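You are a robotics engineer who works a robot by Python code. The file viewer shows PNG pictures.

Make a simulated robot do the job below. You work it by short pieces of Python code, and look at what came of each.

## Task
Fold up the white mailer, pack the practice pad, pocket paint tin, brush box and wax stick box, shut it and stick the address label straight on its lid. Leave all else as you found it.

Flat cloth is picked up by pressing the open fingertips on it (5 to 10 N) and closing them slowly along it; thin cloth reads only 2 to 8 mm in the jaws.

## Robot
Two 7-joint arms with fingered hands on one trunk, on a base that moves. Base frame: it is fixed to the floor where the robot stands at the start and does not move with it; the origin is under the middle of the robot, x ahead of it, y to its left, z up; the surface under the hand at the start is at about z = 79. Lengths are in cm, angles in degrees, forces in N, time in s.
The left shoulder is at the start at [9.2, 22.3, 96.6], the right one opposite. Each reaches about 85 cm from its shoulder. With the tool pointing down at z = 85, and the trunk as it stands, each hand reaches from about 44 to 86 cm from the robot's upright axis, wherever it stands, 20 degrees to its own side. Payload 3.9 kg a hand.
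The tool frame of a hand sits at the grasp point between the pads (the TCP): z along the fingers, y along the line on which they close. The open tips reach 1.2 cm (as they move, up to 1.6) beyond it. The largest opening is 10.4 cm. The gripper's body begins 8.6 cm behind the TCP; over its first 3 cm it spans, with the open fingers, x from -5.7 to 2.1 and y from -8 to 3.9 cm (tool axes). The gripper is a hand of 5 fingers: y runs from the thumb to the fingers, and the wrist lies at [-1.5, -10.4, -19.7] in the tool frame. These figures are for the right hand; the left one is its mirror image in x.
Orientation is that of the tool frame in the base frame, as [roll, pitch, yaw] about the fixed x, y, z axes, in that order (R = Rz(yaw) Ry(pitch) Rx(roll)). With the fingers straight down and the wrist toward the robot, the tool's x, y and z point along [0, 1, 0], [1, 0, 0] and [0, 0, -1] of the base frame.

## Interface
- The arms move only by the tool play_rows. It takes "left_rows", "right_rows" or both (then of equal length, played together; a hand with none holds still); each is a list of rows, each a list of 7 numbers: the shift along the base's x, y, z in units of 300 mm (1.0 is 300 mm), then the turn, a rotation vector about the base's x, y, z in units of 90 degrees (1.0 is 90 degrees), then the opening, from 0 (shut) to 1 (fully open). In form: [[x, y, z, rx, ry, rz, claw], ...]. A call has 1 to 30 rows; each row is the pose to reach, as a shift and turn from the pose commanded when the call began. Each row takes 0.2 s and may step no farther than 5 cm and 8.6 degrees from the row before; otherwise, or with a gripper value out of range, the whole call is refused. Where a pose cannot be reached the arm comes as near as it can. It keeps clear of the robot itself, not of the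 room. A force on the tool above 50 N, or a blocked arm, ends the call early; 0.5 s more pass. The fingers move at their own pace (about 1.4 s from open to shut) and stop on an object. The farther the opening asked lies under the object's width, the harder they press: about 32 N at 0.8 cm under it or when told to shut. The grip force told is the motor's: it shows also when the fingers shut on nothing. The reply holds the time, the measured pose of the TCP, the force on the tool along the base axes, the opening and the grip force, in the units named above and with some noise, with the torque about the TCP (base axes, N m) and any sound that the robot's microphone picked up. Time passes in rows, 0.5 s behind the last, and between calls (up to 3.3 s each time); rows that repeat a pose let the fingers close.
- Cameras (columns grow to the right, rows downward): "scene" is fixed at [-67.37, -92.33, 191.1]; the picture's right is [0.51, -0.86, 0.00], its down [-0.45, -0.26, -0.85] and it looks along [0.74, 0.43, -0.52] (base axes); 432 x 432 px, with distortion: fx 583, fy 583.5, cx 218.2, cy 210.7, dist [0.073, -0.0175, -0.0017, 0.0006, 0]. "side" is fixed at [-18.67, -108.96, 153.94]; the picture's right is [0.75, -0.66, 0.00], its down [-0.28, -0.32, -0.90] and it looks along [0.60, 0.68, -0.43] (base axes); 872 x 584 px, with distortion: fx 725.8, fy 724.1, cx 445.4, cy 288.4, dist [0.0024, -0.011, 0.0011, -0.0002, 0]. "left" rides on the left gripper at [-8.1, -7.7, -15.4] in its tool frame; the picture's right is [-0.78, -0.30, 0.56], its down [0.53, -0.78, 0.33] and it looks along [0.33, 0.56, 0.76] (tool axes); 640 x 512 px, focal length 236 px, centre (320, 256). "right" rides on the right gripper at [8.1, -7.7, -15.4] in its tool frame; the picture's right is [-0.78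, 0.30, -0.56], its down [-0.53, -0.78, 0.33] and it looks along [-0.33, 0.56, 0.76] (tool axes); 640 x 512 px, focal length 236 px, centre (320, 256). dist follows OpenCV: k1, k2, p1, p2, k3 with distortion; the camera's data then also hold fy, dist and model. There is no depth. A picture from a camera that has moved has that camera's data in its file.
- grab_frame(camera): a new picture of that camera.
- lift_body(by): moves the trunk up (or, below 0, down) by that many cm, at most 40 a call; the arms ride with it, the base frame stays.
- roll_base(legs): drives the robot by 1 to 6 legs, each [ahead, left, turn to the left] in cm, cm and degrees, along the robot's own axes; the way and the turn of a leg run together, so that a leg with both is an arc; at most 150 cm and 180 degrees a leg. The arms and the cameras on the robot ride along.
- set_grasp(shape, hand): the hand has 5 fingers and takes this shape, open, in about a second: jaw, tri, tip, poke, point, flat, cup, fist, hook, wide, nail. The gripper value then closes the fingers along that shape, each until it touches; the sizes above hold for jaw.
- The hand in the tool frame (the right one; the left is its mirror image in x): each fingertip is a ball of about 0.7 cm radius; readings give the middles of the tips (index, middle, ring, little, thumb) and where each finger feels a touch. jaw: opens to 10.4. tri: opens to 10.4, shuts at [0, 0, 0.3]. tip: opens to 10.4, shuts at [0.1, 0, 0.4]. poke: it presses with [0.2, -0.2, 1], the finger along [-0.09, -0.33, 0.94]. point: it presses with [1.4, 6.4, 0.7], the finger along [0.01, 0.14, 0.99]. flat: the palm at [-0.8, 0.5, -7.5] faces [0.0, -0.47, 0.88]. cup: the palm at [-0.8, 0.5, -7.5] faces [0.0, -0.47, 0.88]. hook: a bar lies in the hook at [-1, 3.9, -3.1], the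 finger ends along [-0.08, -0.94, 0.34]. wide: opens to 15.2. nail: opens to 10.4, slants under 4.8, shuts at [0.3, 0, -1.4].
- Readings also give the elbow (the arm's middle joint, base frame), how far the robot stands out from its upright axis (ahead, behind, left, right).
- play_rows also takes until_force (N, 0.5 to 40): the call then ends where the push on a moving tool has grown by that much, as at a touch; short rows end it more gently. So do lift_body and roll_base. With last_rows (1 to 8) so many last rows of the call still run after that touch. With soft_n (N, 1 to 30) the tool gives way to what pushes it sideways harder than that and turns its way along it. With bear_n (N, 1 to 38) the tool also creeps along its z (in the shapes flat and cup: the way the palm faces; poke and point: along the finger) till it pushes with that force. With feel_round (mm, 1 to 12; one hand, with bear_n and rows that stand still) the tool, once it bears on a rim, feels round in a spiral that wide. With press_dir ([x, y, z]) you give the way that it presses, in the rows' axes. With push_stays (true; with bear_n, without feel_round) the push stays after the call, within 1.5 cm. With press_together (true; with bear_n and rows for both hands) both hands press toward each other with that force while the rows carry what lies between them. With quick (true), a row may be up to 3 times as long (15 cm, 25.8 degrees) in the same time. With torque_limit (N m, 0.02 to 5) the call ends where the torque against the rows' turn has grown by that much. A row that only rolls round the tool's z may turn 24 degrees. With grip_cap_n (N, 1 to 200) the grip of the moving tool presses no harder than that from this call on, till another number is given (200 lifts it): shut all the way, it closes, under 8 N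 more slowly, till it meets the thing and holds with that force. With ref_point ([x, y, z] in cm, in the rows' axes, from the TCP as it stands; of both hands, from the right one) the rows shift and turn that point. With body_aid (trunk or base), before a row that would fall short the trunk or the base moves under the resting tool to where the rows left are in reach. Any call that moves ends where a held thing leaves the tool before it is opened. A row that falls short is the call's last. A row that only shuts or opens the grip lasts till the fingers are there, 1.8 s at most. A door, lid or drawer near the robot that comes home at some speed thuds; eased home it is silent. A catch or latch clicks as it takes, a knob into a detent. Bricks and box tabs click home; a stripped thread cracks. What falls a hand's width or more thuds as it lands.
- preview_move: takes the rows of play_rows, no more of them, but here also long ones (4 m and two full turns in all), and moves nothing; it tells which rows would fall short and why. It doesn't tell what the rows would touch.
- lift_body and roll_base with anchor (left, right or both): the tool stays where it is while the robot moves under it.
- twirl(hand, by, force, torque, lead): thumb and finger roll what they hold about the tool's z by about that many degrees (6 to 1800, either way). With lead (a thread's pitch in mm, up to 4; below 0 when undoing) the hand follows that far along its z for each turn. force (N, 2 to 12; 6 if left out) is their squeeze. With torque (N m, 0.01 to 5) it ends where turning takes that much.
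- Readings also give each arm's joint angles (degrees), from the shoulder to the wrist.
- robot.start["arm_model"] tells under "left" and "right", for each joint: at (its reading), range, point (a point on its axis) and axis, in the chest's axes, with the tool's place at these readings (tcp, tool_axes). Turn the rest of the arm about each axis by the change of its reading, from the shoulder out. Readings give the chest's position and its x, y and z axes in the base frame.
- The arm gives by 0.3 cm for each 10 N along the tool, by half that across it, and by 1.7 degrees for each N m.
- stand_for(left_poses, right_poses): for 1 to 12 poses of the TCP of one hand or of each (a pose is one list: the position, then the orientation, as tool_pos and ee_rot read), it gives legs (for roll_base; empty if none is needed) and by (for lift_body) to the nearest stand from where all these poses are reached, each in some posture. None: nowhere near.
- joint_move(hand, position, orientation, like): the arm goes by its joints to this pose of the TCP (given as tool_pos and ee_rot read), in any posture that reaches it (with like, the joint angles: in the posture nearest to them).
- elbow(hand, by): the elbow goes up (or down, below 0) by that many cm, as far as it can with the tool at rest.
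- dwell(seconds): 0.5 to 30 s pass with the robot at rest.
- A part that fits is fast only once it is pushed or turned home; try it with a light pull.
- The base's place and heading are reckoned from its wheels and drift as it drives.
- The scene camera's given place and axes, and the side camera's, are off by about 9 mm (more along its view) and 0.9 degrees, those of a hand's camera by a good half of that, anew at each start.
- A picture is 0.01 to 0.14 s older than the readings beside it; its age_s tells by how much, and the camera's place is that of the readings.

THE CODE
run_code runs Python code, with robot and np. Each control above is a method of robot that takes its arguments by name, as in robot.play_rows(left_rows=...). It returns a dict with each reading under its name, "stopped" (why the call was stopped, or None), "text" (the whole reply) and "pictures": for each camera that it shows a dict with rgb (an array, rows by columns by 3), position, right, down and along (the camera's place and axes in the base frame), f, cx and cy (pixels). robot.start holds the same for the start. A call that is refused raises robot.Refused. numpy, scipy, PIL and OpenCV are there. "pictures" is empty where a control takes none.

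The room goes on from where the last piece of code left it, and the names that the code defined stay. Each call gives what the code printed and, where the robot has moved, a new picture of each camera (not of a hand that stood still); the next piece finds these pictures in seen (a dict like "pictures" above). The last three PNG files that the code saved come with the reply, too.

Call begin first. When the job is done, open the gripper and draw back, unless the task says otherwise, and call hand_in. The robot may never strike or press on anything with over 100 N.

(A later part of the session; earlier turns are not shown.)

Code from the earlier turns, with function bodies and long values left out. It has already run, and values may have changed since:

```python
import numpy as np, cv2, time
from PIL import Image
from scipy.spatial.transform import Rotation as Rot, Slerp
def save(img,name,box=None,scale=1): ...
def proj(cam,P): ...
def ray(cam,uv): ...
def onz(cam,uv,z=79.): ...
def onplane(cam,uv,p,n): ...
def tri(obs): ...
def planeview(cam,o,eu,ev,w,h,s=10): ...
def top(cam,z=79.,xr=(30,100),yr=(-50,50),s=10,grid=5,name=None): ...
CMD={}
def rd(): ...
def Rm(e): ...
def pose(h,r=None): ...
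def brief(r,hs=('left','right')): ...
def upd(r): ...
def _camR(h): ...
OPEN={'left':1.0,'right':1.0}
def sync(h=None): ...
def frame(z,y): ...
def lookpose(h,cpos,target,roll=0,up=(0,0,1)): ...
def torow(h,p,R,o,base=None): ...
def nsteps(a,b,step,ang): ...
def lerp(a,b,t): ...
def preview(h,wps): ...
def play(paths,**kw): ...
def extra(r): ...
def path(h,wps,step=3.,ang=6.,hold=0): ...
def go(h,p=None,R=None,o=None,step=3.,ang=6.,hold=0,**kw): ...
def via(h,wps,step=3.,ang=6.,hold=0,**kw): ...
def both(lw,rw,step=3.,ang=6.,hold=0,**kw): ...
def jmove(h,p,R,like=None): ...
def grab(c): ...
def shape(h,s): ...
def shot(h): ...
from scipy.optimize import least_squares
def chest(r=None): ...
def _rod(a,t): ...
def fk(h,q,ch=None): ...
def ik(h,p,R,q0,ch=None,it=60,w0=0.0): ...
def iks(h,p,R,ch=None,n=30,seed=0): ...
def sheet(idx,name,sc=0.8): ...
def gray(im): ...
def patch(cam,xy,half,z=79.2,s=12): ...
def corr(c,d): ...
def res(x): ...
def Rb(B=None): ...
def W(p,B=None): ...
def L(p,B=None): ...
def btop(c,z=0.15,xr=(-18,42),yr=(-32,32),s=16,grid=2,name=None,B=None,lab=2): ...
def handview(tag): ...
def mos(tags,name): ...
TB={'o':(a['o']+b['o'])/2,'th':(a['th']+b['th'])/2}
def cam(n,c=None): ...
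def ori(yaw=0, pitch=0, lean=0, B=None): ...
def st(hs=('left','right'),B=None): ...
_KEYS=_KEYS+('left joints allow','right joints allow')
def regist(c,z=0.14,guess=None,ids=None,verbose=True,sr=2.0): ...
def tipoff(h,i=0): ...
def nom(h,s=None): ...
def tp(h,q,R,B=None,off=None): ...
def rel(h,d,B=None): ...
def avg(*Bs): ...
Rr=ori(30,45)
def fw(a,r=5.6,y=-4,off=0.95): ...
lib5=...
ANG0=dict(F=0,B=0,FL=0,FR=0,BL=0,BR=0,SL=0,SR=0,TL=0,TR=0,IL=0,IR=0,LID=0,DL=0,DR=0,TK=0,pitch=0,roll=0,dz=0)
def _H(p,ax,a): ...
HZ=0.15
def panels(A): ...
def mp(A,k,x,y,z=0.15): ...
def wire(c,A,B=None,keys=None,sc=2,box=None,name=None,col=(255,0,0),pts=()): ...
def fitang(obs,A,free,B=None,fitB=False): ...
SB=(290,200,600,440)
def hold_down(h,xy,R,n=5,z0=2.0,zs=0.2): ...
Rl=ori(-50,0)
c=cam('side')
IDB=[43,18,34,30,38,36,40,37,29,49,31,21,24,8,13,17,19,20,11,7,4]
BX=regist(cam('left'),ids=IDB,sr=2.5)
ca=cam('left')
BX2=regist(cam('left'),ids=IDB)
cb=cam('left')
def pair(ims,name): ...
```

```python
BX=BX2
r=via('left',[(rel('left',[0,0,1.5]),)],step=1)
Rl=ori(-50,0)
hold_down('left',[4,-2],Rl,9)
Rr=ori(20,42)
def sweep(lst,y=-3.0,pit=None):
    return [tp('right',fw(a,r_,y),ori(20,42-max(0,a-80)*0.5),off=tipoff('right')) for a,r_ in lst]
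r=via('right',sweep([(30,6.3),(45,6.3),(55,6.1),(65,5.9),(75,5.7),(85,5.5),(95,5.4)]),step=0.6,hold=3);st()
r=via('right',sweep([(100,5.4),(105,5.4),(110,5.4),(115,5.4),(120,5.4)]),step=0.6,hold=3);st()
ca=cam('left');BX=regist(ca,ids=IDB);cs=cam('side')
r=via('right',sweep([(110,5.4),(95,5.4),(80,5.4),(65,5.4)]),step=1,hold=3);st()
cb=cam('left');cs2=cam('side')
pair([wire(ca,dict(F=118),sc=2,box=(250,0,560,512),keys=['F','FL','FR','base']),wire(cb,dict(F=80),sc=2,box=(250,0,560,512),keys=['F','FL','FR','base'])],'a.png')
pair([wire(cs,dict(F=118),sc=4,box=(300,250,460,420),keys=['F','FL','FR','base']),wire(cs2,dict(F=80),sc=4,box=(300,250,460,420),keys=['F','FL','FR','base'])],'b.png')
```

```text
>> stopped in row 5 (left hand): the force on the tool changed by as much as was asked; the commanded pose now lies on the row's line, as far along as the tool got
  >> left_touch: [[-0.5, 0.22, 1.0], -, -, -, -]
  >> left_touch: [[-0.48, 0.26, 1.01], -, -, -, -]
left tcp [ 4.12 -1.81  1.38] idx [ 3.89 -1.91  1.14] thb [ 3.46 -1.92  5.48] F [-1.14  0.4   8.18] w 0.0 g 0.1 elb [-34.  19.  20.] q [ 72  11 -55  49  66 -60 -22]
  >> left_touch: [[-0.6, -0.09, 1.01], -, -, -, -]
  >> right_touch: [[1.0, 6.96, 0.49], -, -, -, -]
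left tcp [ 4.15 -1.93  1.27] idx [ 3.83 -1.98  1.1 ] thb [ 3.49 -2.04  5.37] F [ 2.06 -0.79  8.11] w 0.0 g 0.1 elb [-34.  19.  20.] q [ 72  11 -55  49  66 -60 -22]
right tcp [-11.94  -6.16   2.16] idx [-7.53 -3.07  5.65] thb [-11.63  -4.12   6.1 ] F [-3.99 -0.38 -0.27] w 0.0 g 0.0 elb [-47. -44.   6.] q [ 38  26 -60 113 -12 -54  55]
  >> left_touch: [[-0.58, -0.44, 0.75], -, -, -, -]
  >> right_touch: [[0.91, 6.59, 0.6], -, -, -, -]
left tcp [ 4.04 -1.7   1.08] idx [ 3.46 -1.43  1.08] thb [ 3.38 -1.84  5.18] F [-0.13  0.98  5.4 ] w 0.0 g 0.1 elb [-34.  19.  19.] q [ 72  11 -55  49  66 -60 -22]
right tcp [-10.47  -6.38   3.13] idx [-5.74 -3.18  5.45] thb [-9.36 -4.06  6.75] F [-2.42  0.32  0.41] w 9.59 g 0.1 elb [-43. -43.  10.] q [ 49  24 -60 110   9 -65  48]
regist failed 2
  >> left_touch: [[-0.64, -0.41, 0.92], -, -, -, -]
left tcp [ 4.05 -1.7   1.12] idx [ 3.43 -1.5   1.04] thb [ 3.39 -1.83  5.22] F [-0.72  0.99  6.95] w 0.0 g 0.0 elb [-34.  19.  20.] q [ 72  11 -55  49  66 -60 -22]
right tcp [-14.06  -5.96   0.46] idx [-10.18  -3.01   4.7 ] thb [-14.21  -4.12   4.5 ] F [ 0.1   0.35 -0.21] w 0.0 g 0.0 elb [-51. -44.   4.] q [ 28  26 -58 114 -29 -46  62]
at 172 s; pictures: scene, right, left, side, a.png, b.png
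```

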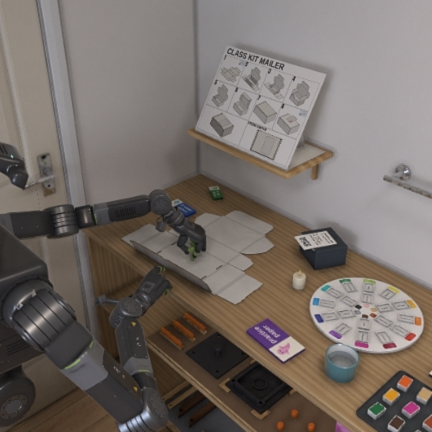

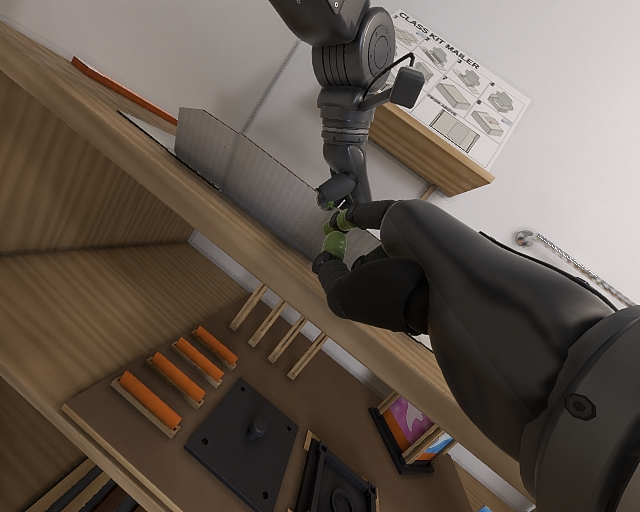

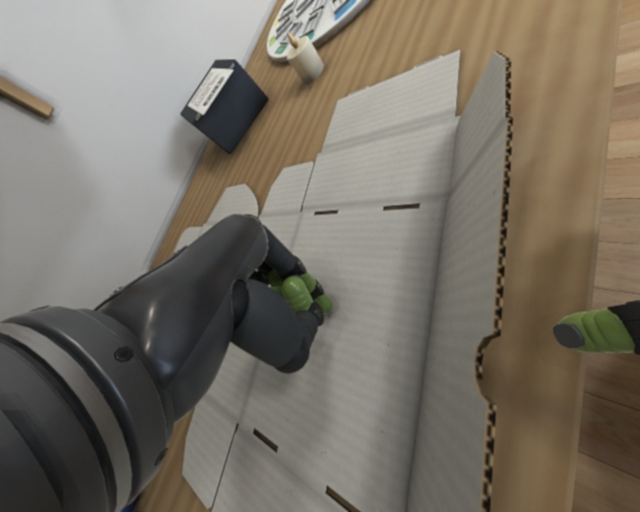

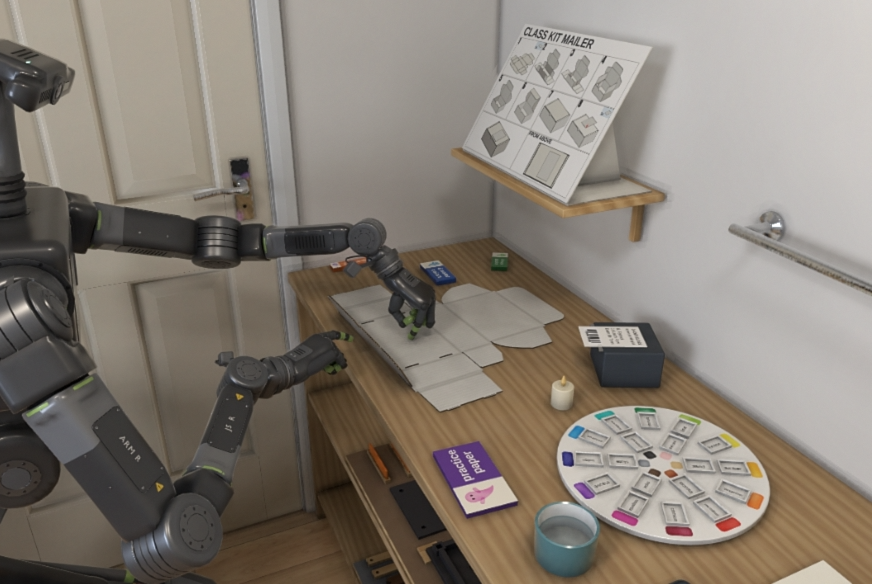

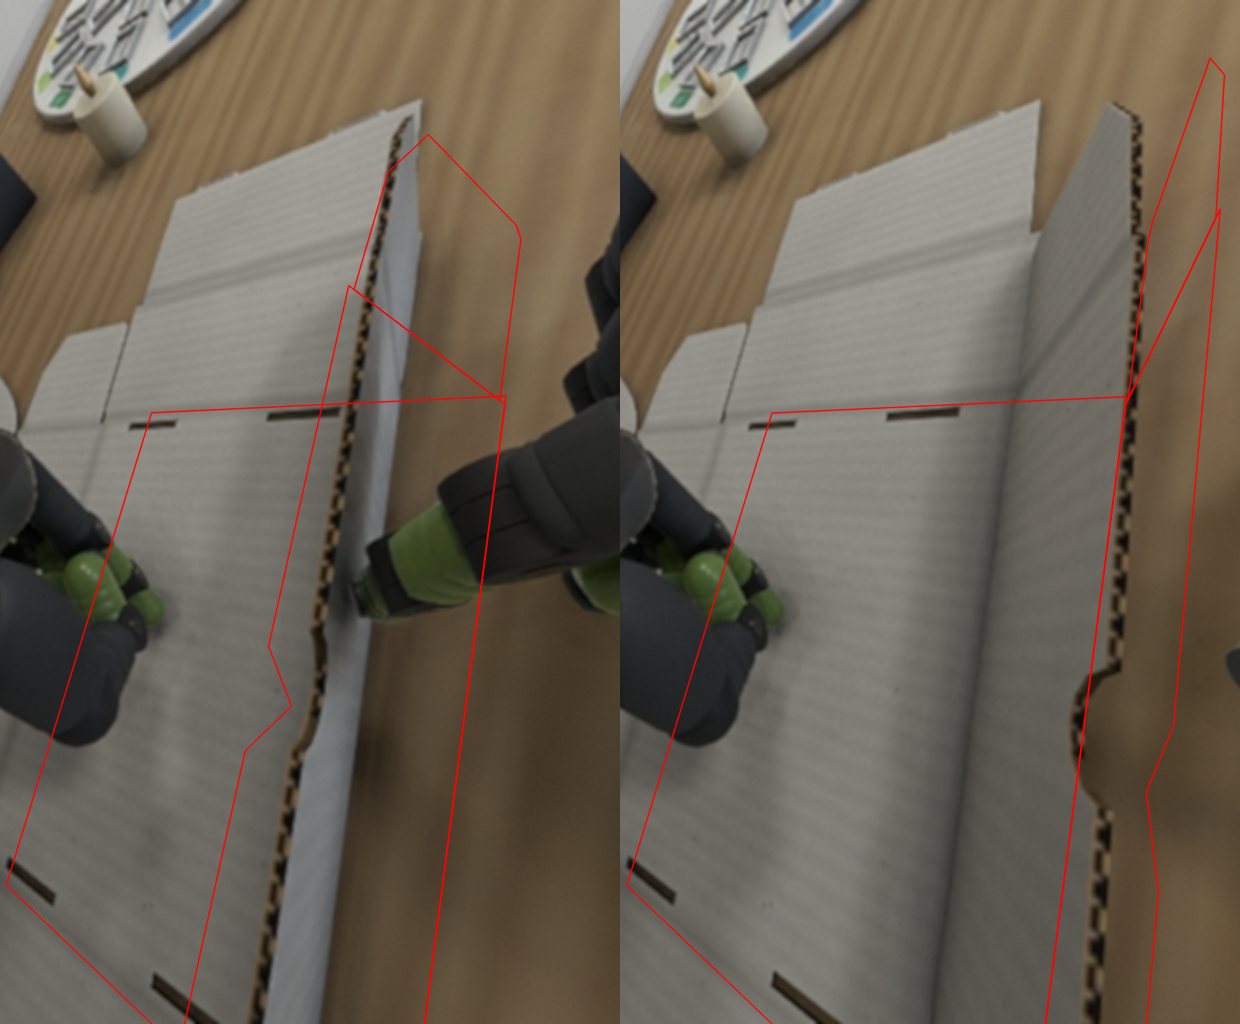

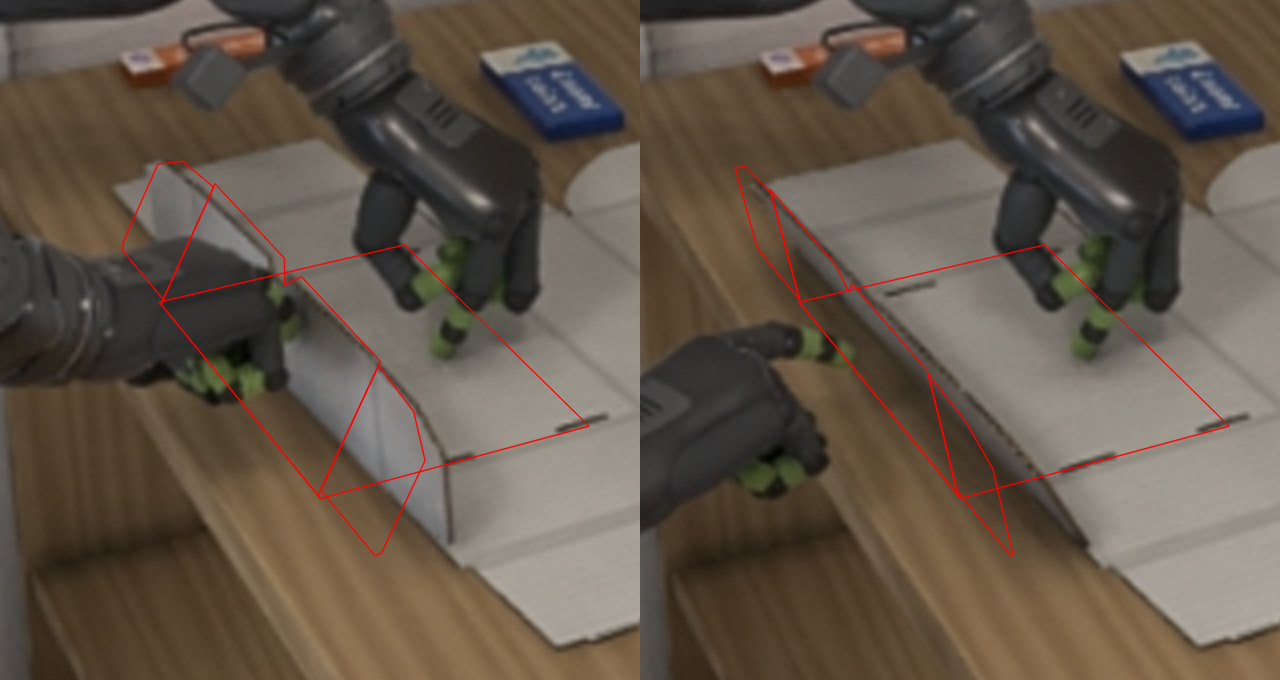

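```python
G={'o':W([2.7,0,0]),'th':BX['th']}
BX=regist(cs2,guess=G,ids=IDB);BX=regist(cb,ids=IDB)
fitang([(ca,'F',-14.5,-1.1,250+317/2,628/2),(ca,'F',-14.5,1.1,250+296/2,752/2)],dict(F=95),['F'])
fitang([(cb,'F',-14.5,-1.1,250+(1112-620)/2,668/2),(cb,'F',-14.5,1.1,250+(1102-620)/2,810/2)],dict(F=60),['F'])
print(rd()['left_fingertips'])
```

```text
13 pts; in table frame [-1.59 -1.71] 4.79 res 0.03
10 pts; in table frame [-1.74 -1.47] 4.91 res 0.02
{'F': 85.2} res [1.9 0.2] 
{'F': 62.7} res [2.5 1.6] 
[[-0.35, -0.55, 0.08], [0.81, -0.45, -4.79], [2.46, -0.77, -5.49], [3.71, -0.9, -6.18], [-0.57, -0.3, -4.1]]
at 172 s; pictures: none, as the robot has not moved
```

```python
r=via('left',[(rel('left',[0,0,2]),),(rel('left',[3,2,9]),)],step=2)
shape('left','jaw');shape('left','point');print(rd()['left_fingertips'])
Rl=ori(-45,8)
hold_down('left',[5.5,-3],Rl,12,z0=3);print(rd()['left_fingertips'])
cb=cam('left');BX=regist(cb,ids=IDB)
```

```text
[[-1.34, 6.19, 0.12], [0.96, -0.81, -5.27], [2.51, -0.99, -6.03], [3.67, -1.04, -6.24], [-1.92, 3.29, -2.77]]
  >> stopped in row 9 (left hand): the force on the tool changed by as much as was asked; the commanded pose now lies on the row's line, as far along as the tool got
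  >> left_touch: [[-1.38, 6.18, 0.44], -, -, -, -]
  >> left_touch: [[-1.4, 6.29, 0.46], -, -, -, -]
  >> left_touch: [[-1.37, 6.21, 0.41], -, -, -, -]
  >> left_touch: [[-1.44, 6.31, 0.39], -, -, -, -]
left tcp [ 2.06  2.06 -0.39] idx [ 5.41 -3.3   0.63] thb [ 2.6  -1.02  2.78] F [-1.18  1.66 10.29] w 9.58 g 0.0 elb [-37.  24.  16.] q [ 64  20 -51  60  63 -50 -16]
[[-1.41, 6.25, 0.04], [0.8, -0.76, -5.76], [2.47, -0.99, -6.25], [3.58, -0.93, -6.7], [-1.8, 3.06, -2.69]]
13 pts; in table frame [-1.6 -1.7] 5.08 res 0.07
at 184 s; pictures: scene, left, side
```

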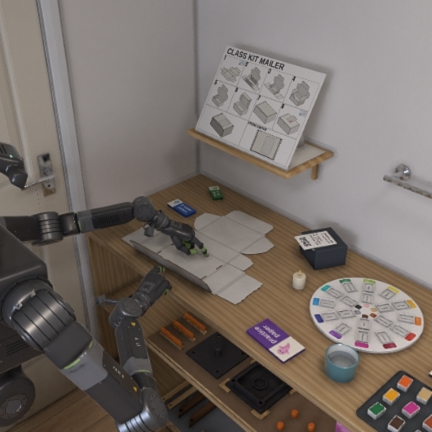

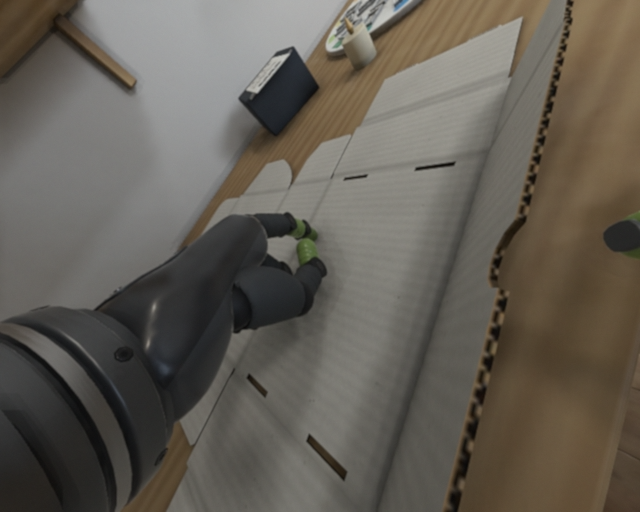

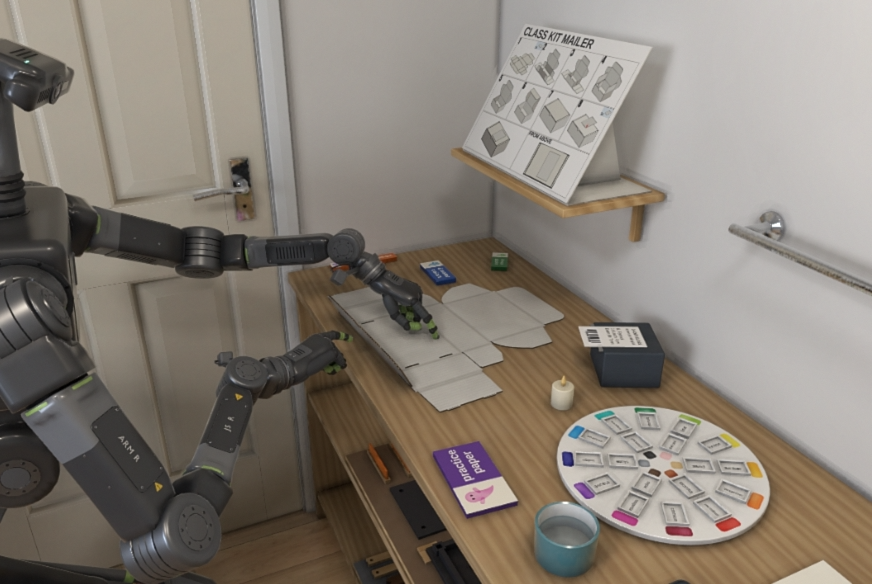

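```python
_extra0=extra
def extra(r):
    out=[]
    for l in r['text'].split('\n'):
        if l.strip() and not l.startswith(_KEYS) and not l.startswith('stopped in row'): print('  >>',l)
def touch(h):
    t=rd().get(h+'_touch');return t
def st(hs=('left','right'),B=None):
    r=rd()
    for h in hs:
        p,R=pose(h);Ri=Rb(B).inv()
        f=r.get(h+'_mean force',r[h+'_force'])
        tt=[l for l in r['text'].split('\n') if l.startswith(h+'_touch')]
        print(h,'tcp',L(p,B),'idx',L(p+R.apply(r[h+'_fingertips'][0]),B),'thb',L(p+R.apply(r[h+'_fingertips'][4]),B),'F',Ri.apply(f).round(1),'w',r[h+'_width'],'g',r[h+'_gripper_force'],'elb',L(r[h+'_elbow'],TB).round(0),'q',np.round(r[h+'_joint angles']).astype(int),tt[0].split('_')[1] if tt else '')
    if r['stopped']:print('STOPPED:',r['stopped'][:110])
def sweep(lst,y=-3.0):
    return [tp('right',fw(a,r_,y),ori(30,43),off=tipoff('right')) for a,r_ in lst]
r=via('right',sweep([(50,6.0),(60,6.0),(70,5.9),(80,5.8),(90,5.7),(100,5.7)]),step=0.6,hold=3);st()
ca=cam('left');G=regist(ca,ids=IDB)
if np.linalg.norm(G['o']-BX['o'])<0.6:
    BX=G
    r=via('right',sweep([(105,5.7),(110,5.7),(115,5.7),(122,5.7)]),step=0.6,hold=3);st()
    ca=cam('left');BX=regist(ca,ids=IDB);cs=cam('side')
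r=via('right',sweep([(100,5.7),(85,5.7),(70,5.7)]),step=1,hold=3);st()
cb=cam('left');cs2=cam('side')
pair([wire(ca,dict(F=118),sc=2,box=(330,0,640,512),keys=['F','FL','FR','base']),wire(cb,dict(F=88),sc=2,box=(330,0,640,512),keys=['F','FL','FR','base'])],'a.png')
pair([wire(cs,dict(F=118),sc=4,box=(300,250,460,420),keys=['F','FL','FR','base']),wire(cs2,dict(F=88),sc=4,box=(300,250,460,420),keys=['F','FL','FR','base'])],'b.png')
```

```text
left tcp [ 1.99  2.26 -0.24] idx [ 5.33 -3.11  0.79] thb [ 2.52 -0.82  2.94] F [-0.2  1.3 11.2] w 0.0 g 0.1 elb [-37.  24.  16.] q [ 64  20 -51  60  63 -50 -16] touch: [[-1.4, 6.16, 0.39], -, -, -, -]
right tcp [-10.55  -6.54   1.61] idx [-7.36 -2.88  5.99] thb [-11.09  -4.77   5.65] F [-2.8  0.5 -0.8] w 9.59 g 0.0 elb [-46. -47.   9.] q [ 43  32 -62 100 -12 -24  60] touch: [[1.0, 6.92, 0.48], -, -, -, -]
9 pts; in table frame [-1.44 -1.8 ] 5.05 res 0.07
left tcp [ 1.86  2.34 -0.28] idx [ 5.22 -3.02  0.74] thb [ 2.4  -0.74  2.89] F [ 0.6  0.7 10.5] w 9.6 g 0.1 elb [-37.  24.  16.] q [ 64  20 -51  60  63 -50 -16] touch: [[-1.39, 6.26, 0.4], -, -, -, -]
right tcp [-8.37 -6.78  1.08] idx [-5.01 -3.27  5.19] thb [-8.93 -5.02  5.12] F [-4.1  0.3  0.1] w 0.02 g 0.3 elb [-45. -46.   9.] q [ 45  31 -62  95 -11 -20  60] touch: [[1.0, 6.77, 0.46], -, -, -, -]
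7 pts; in table frame [-1.56 -1.65] 5.29 res 0.02
left tcp [ 2.02  2.17 -0.27] idx [ 5.35 -3.21  0.75] thb [ 2.54 -0.91  2.9 ] F [ 0.7  0.7 10.9] w 9.6 g 0.0 elb [-37.  24.  16.] q [ 64  20 -51  60  63 -50 -16] touch: [[-1.43, 6.21, 0.42], -, -, -, -]
right tcp [-13.44  -6.61   1.01] idx [-10.21  -3.13   5.3 ] thb [-13.96  -4.85   5.06] F [ 0.1 -0.2 -0.1] w 0.02 g 0.1 elb [-48. -48.   8.] q [ 39  34 -61 106 -16 -26  62]
at 192 s; pictures: scene, right, side, a.png, b.png
```

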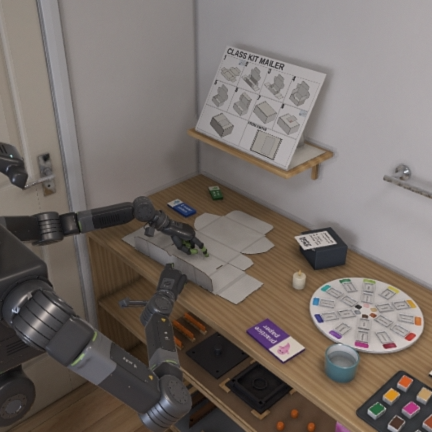

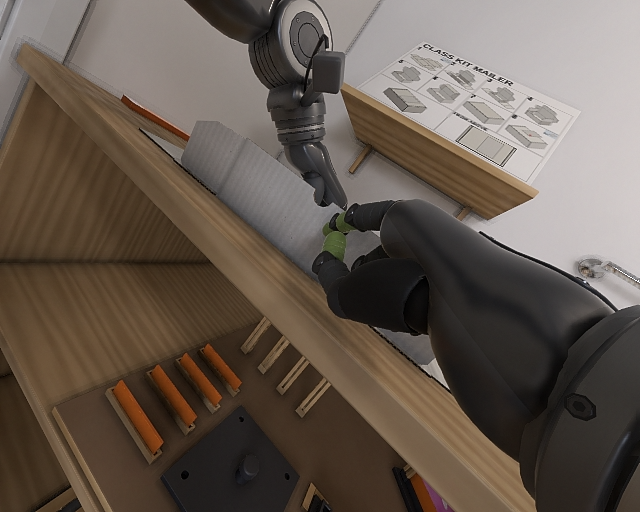

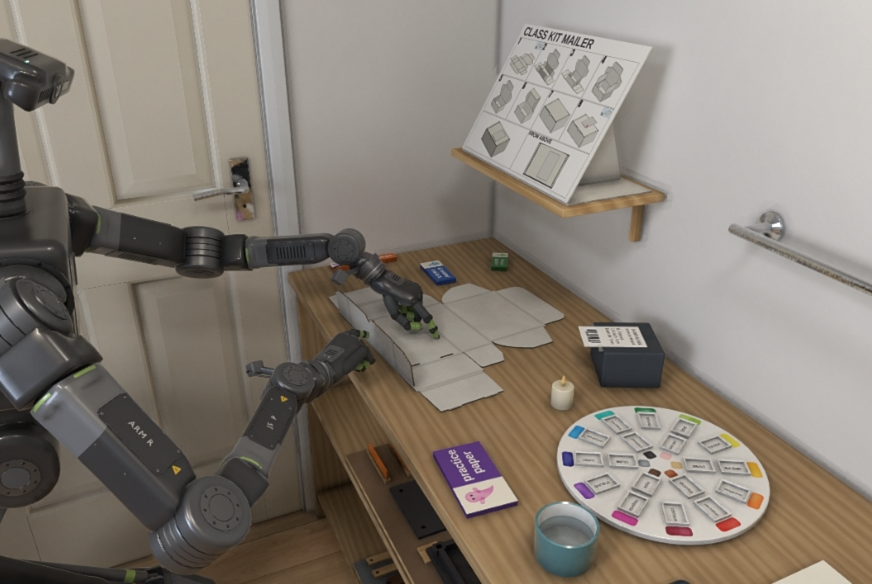

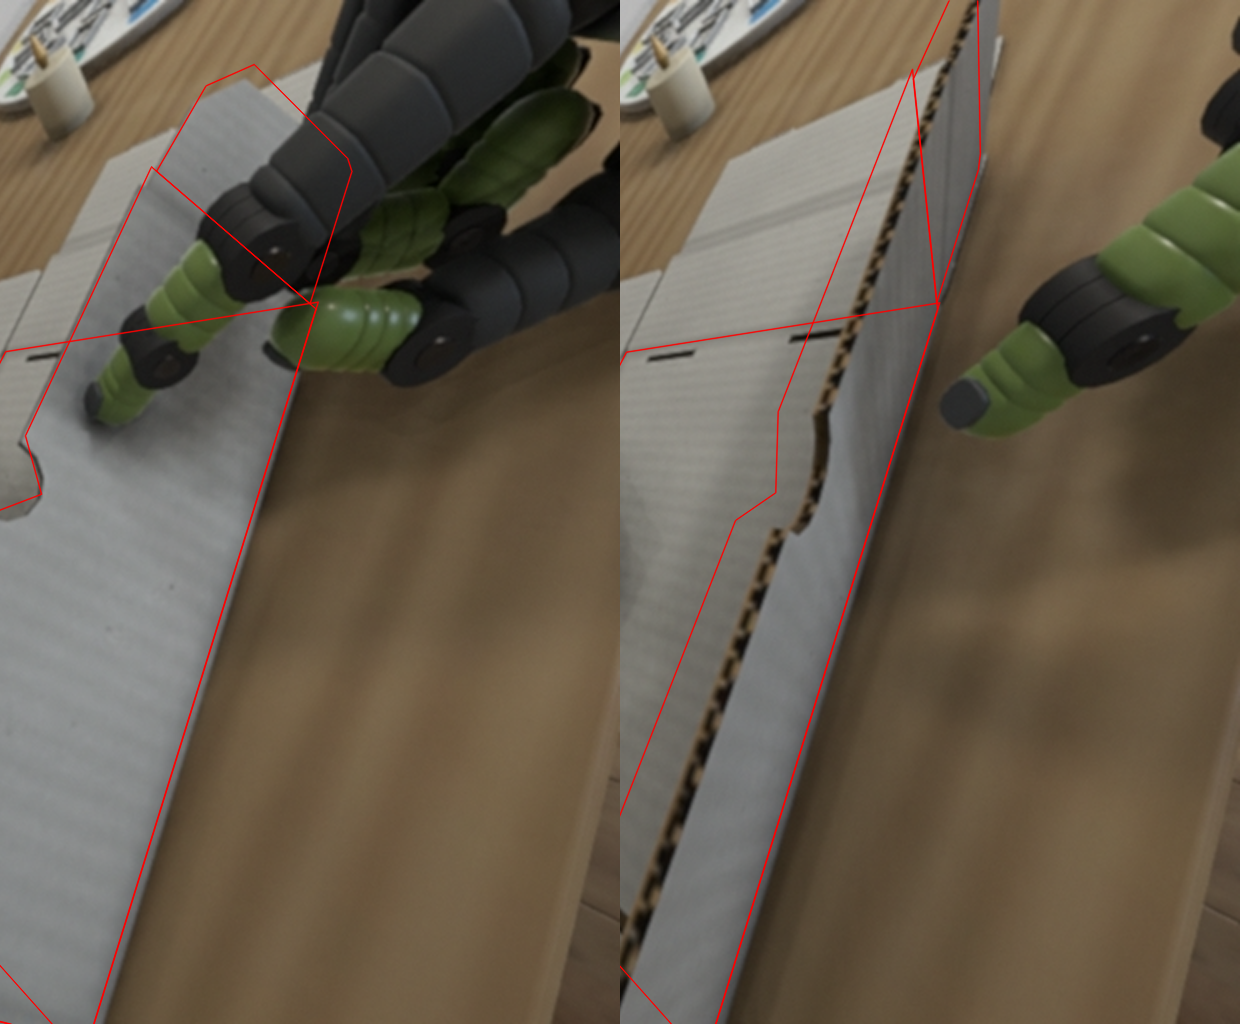

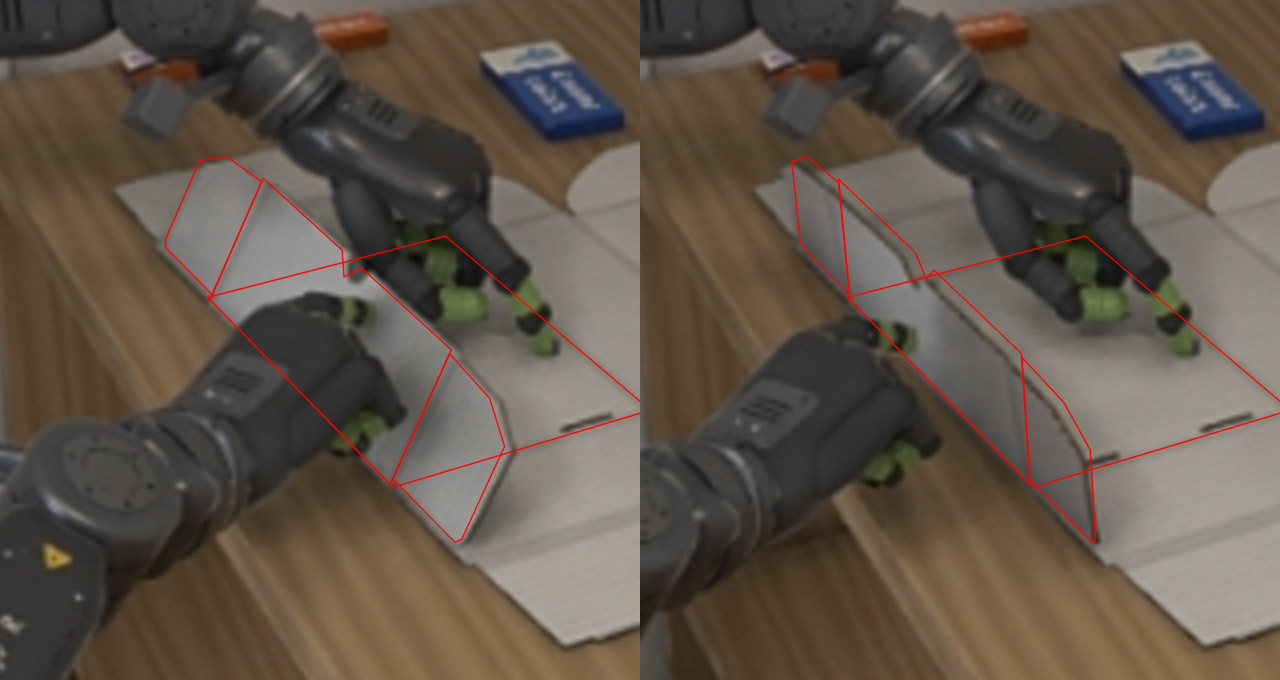

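```python
r=via('right',sweep([(85,5.7),(100,5.7),(115,5.7),(122,5.7),(130,5.7)]),step=0.7,hold=3);st()
ca=cam('left');cs=cam('side')
r=via('right',sweep([(115,5.7),(100,5.7),(85,5.7),(70,5.7)]),step=1,hold=3)
cb=cam('left');cs2=cam('side');BX=regist(cb,ids=IDB)
pair([wire(ca,dict(F=127),sc=2,box=(300,0,610,512),keys=['F','FL','FR','base']),wire(cb,dict(F=88),sc=2,box=(330,0,640,512),keys=['F','FL','FR','base'])],'a.png')
```

```text
left tcp [ 1.99  2.17 -0.26] idx [ 5.33 -3.2   0.76] thb [ 2.52 -0.91  2.91] F [ 1.1  0.6 10. ] w 0.0 g 0.0 elb [-37.  24.  16.] q [ 64  20 -51  60  63 -50 -16] touch: [[-1.42, 6.21, 0.35], -, -, -, -]
right tcp [-7.56 -6.42  1.03] idx [-4.26 -2.84  5.65] thb [-8.12 -4.67  5.08] F [-3.3 -0.3  0.6] w 0.02 g 0.0 elb [-44. -45.  10.] q [ 46  29 -62  93 -11 -19  60] touch: [[0.96, 7.11, 0.41], -, -, -, -]
9 pts; in table frame [-1.57 -1.66] 5.25 res 0.02
at 198 s; pictures: scene, right, left, side, a.png
```

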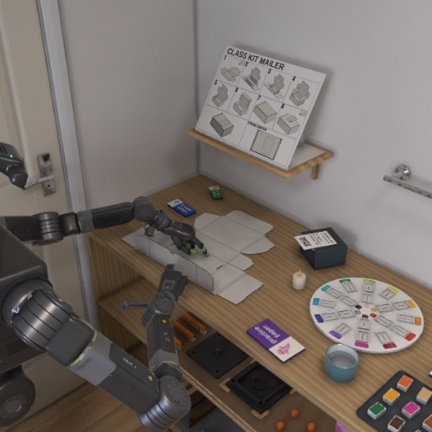

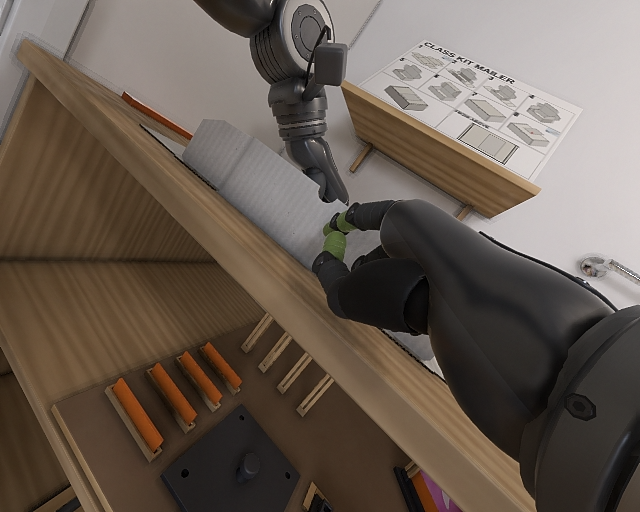

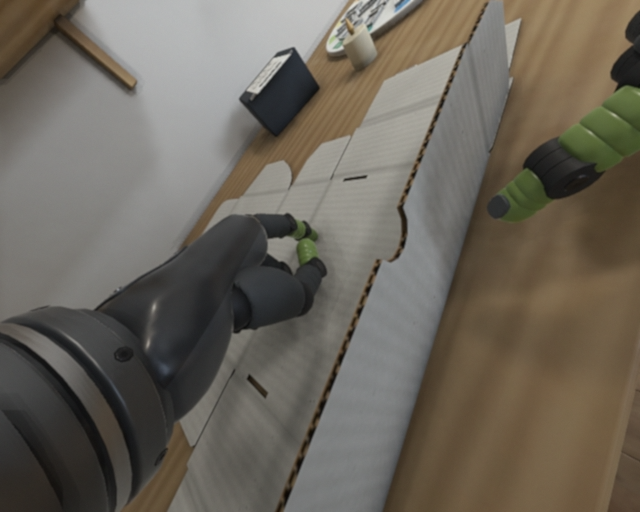

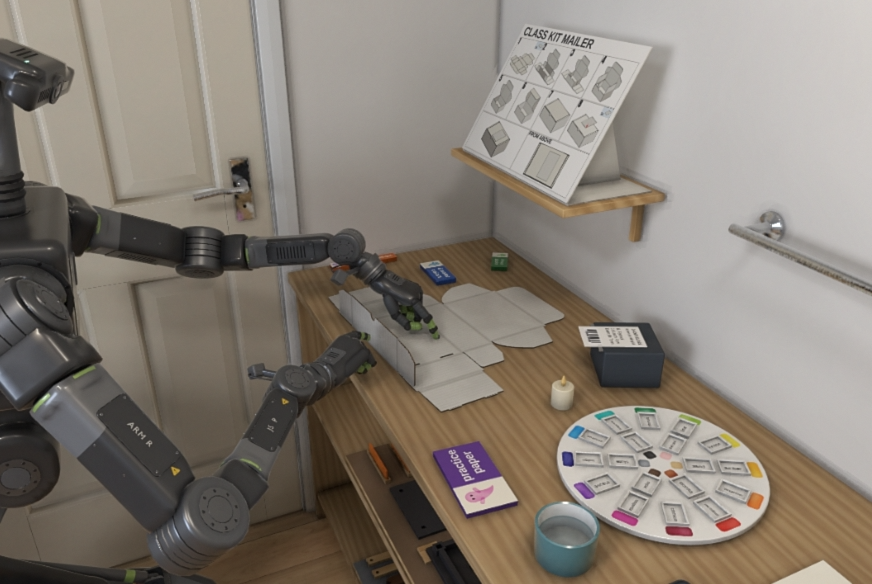

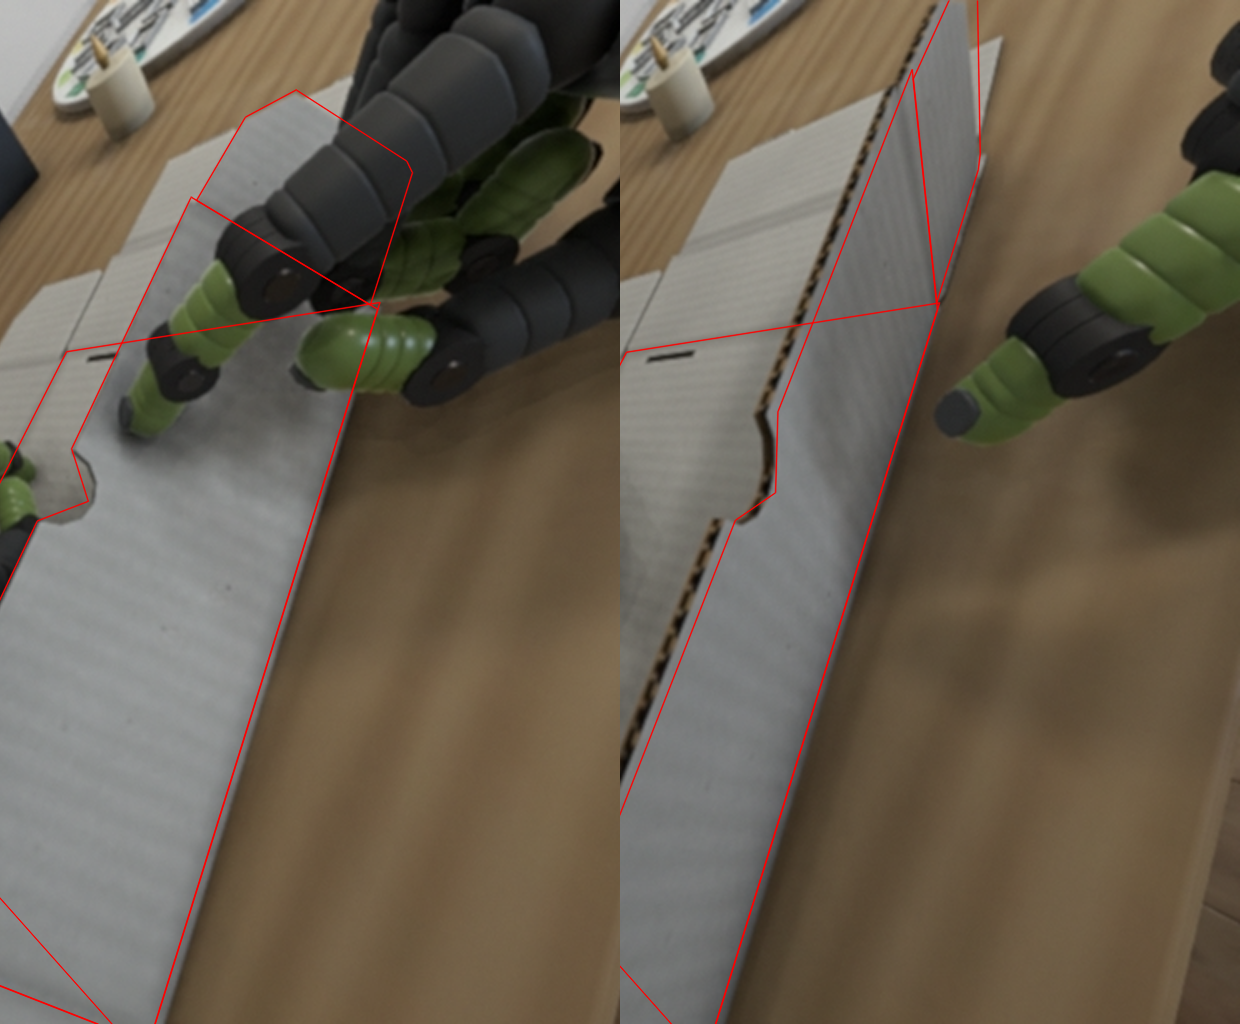

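```python
A=dict(F=90)
r=via('right',[tp('right',[-14,-8,8],ori(30,40)),tp('right',[-10,-26,14],ori(30,15))],step=2.5);st(['right'])
r=via('left',[(rel('left',[0,0,2]),),(rel('left',[0,0,12]),)],step=2)
shape('left','jaw')
r=via('left',[(W([-7.35,-0.5,12]),ori(0,0),0.5)],step=2.5,hold=3)
r=via('left',[(W([-7.35,-0.5,4.5]),)],step=1.5,hold=2);st(['left']);print(rd()['left_fingertips'])
```

```text
right tcp [-14.74 -30.28  12.07] idx [-10.23 -26.16  13.68] thb [-13.67 -27.6   15.45] F [-0.2 -1.2 -0.1] w 9.59 g 0.2 elb [-50. -61.  31.] q [ 93  68 -92 107  83 -34   6] 
left tcp [-7.43 -0.5   4.43] idx [-4.13 -1.17  4.1 ] thb [-10.78  -0.5    4.09] F [ 0.2 -0.  -0.1] w 5.18 g 0.0 elb [-36.  22.  16.] q [ 66  18 -60  89  27 -89  59] 
[[-0.66, 3.31, 0.33], [1.15, 3.28, 0.38], [2.66, 3.32, -0.01], [4.28, 3.56, -1.17], [-0.02, -3.35, 0.33]]
at 209 s; pictures: scene, right, left, side
```

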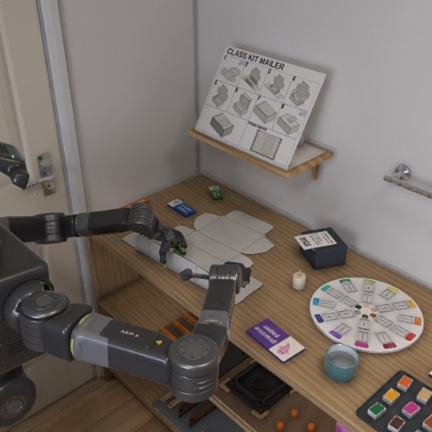

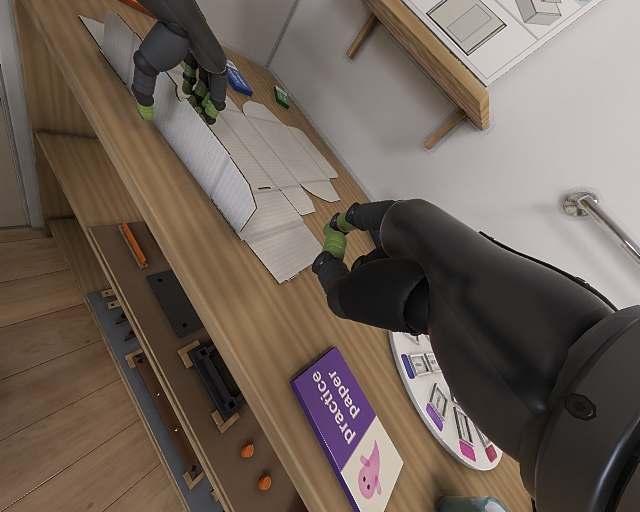

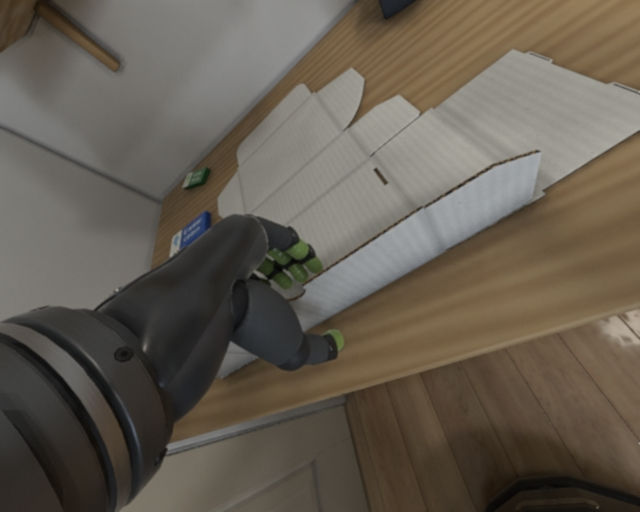

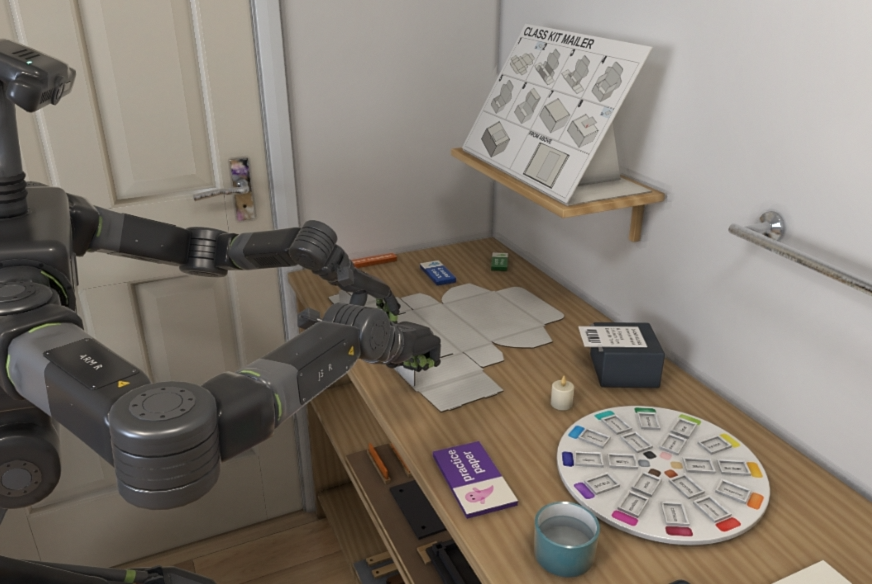

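```python
r=go('left',o=0.0,hold=7,grip_cap_n=15);st(['left']);print(rd()['left_fingertips'])
B1=regist(cam('left'),ids=IDB)
def Bt(x,y,th=0): return {'o':W([x,y,0],TB),'th':TB['th']+th}
Bn=Bt(-5.5,-1,0)
r=via('left',[(W([-7.35,-0.5,4.6],Bn),ori(0,0,B=Bn))],step=0.6,ang=1,hold=2);st(['left'],B=Bn)
BX=regist(cam('left'),guess=Bn,ids=IDB,sr=2.5);regist(cam('side'),guess=Bn,ids=IDB,sr=2.5)
```

```text
left tcp [-7.4  -0.5   4.58] idx [-7.07 -1.26  4.2 ] thb [-8.41 -0.47  4.26] F [0.1 0.  0.3] w 0.0 g 15.6 elb [-36.  22.  16.] q [ 66  18 -60  89  27 -89  59] touch: [[-0.8, -0.14, 0.37], [1.09, -0.17, 0.46], [2.67, -0.25, 0.23], -, [-0.07, -0.49, 0.29]]
[[-0.76, 0.34, 0.38], [1.14, 0.28, 0.39], [2.65, 0.18, 0.09], [4.27, 0.22, -1.2], [0.02, -1.01, 0.32]]
8 pts; in table frame [-1.54 -1.7 ] 5.81 res 0.08
left tcp [-7.28 -0.57  4.6 ] idx [-6.94 -1.32  4.22] thb [-8.26 -0.65  4.31] F [0.2 0.2 0. ] w 0.0 g 15.0 elb [-38.  25.  16.] q [ 64  24 -60 101  29 -90  59] touch: [[-0.75, -0.08, 0.52], [1.03, -0.31, 0.46], [2.73, -0.33, 0.07], -, [-0.02, -0.53, 0.28]]
8 pts; in table frame [-5.55 -0.58] 3.46 res 0.08
9 pts; in table frame [-5.63 -0.62] 3.15 res 0.05
at 215 s; pictures: scene, left, side
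```

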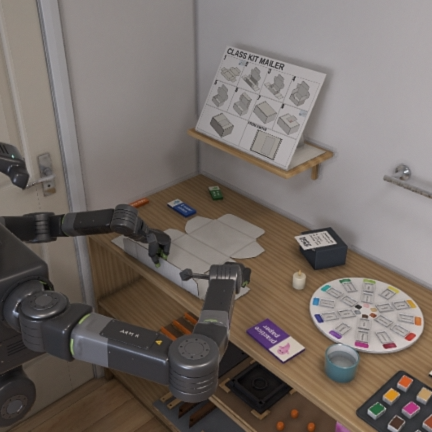

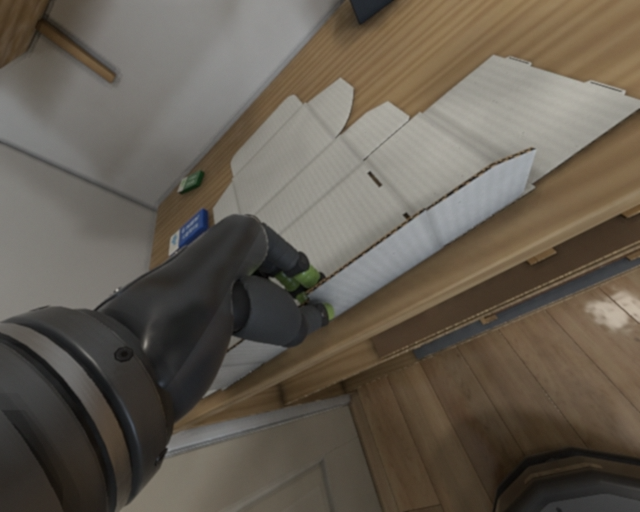

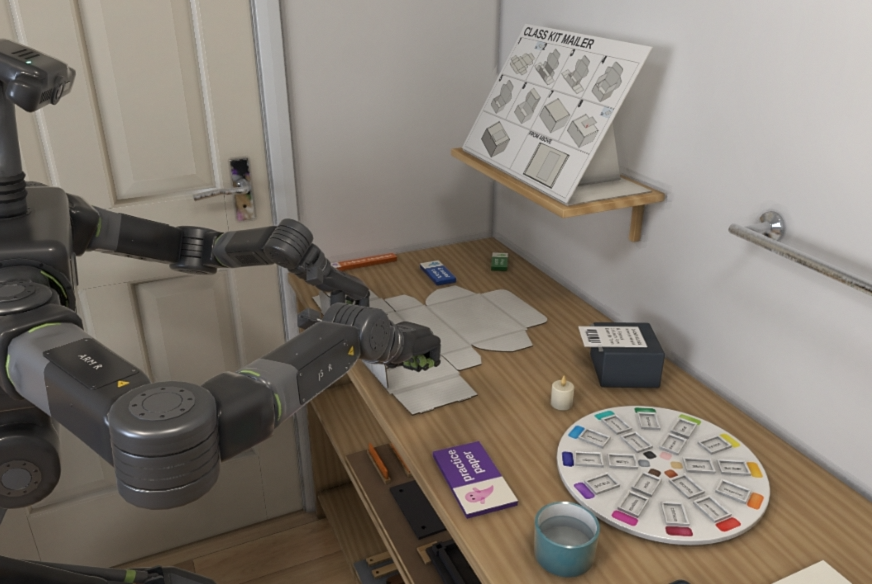

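```python
Bh=Bt(-5.5,-1,-4)
p0=CMD['left'][0].copy()
r=via('left',[(p0,ori(0,0,B=Bh))],ang=1,hold=2)
BX=regist(cam('left'),guess=Bn,ids=IDB,sr=2.5)
p0,R0=CMD['left'];p0=p0-[0,0,0.3]
def about(p,R,pt,ax,a):
    Q=Rot.from_rotvec(np.asarray(ax,float)*a,degrees=True);return pt+Q.apply(p-pt),Q*R
piv=W([-7.45,0,0]);axY=Rb().apply([0,-1,0])
r=via('left',[about(p0,R0,piv,axY,a) for a in range(0,29,2)],step=1,hold=3);st(['left'])
cs=cam('side');wire(cs,dict(F=90),sc=4,box=SB,name='a.png')
```

```text
8 pts; in table frame [-5.65 -0.62] 2.93 res 0.06
left tcp [-9.37 -0.41  4.14] idx [-8.93 -1.12  4.  ] thb [-10.05  -0.32   3.44] F [0.8 0.2 3. ] w 0.0 g 15.0 elb [-42.  29.  12.] q [ 53  31 -70 117  -7 -81  69] touch: [[-0.69, -0.11, 0.38], [0.92, -0.25, 0.36], [2.61, -0.54, 0.05], -, [0.0, -0.52, 0.35]]
at 220 s; pictures: scene, left, side, a.png
```

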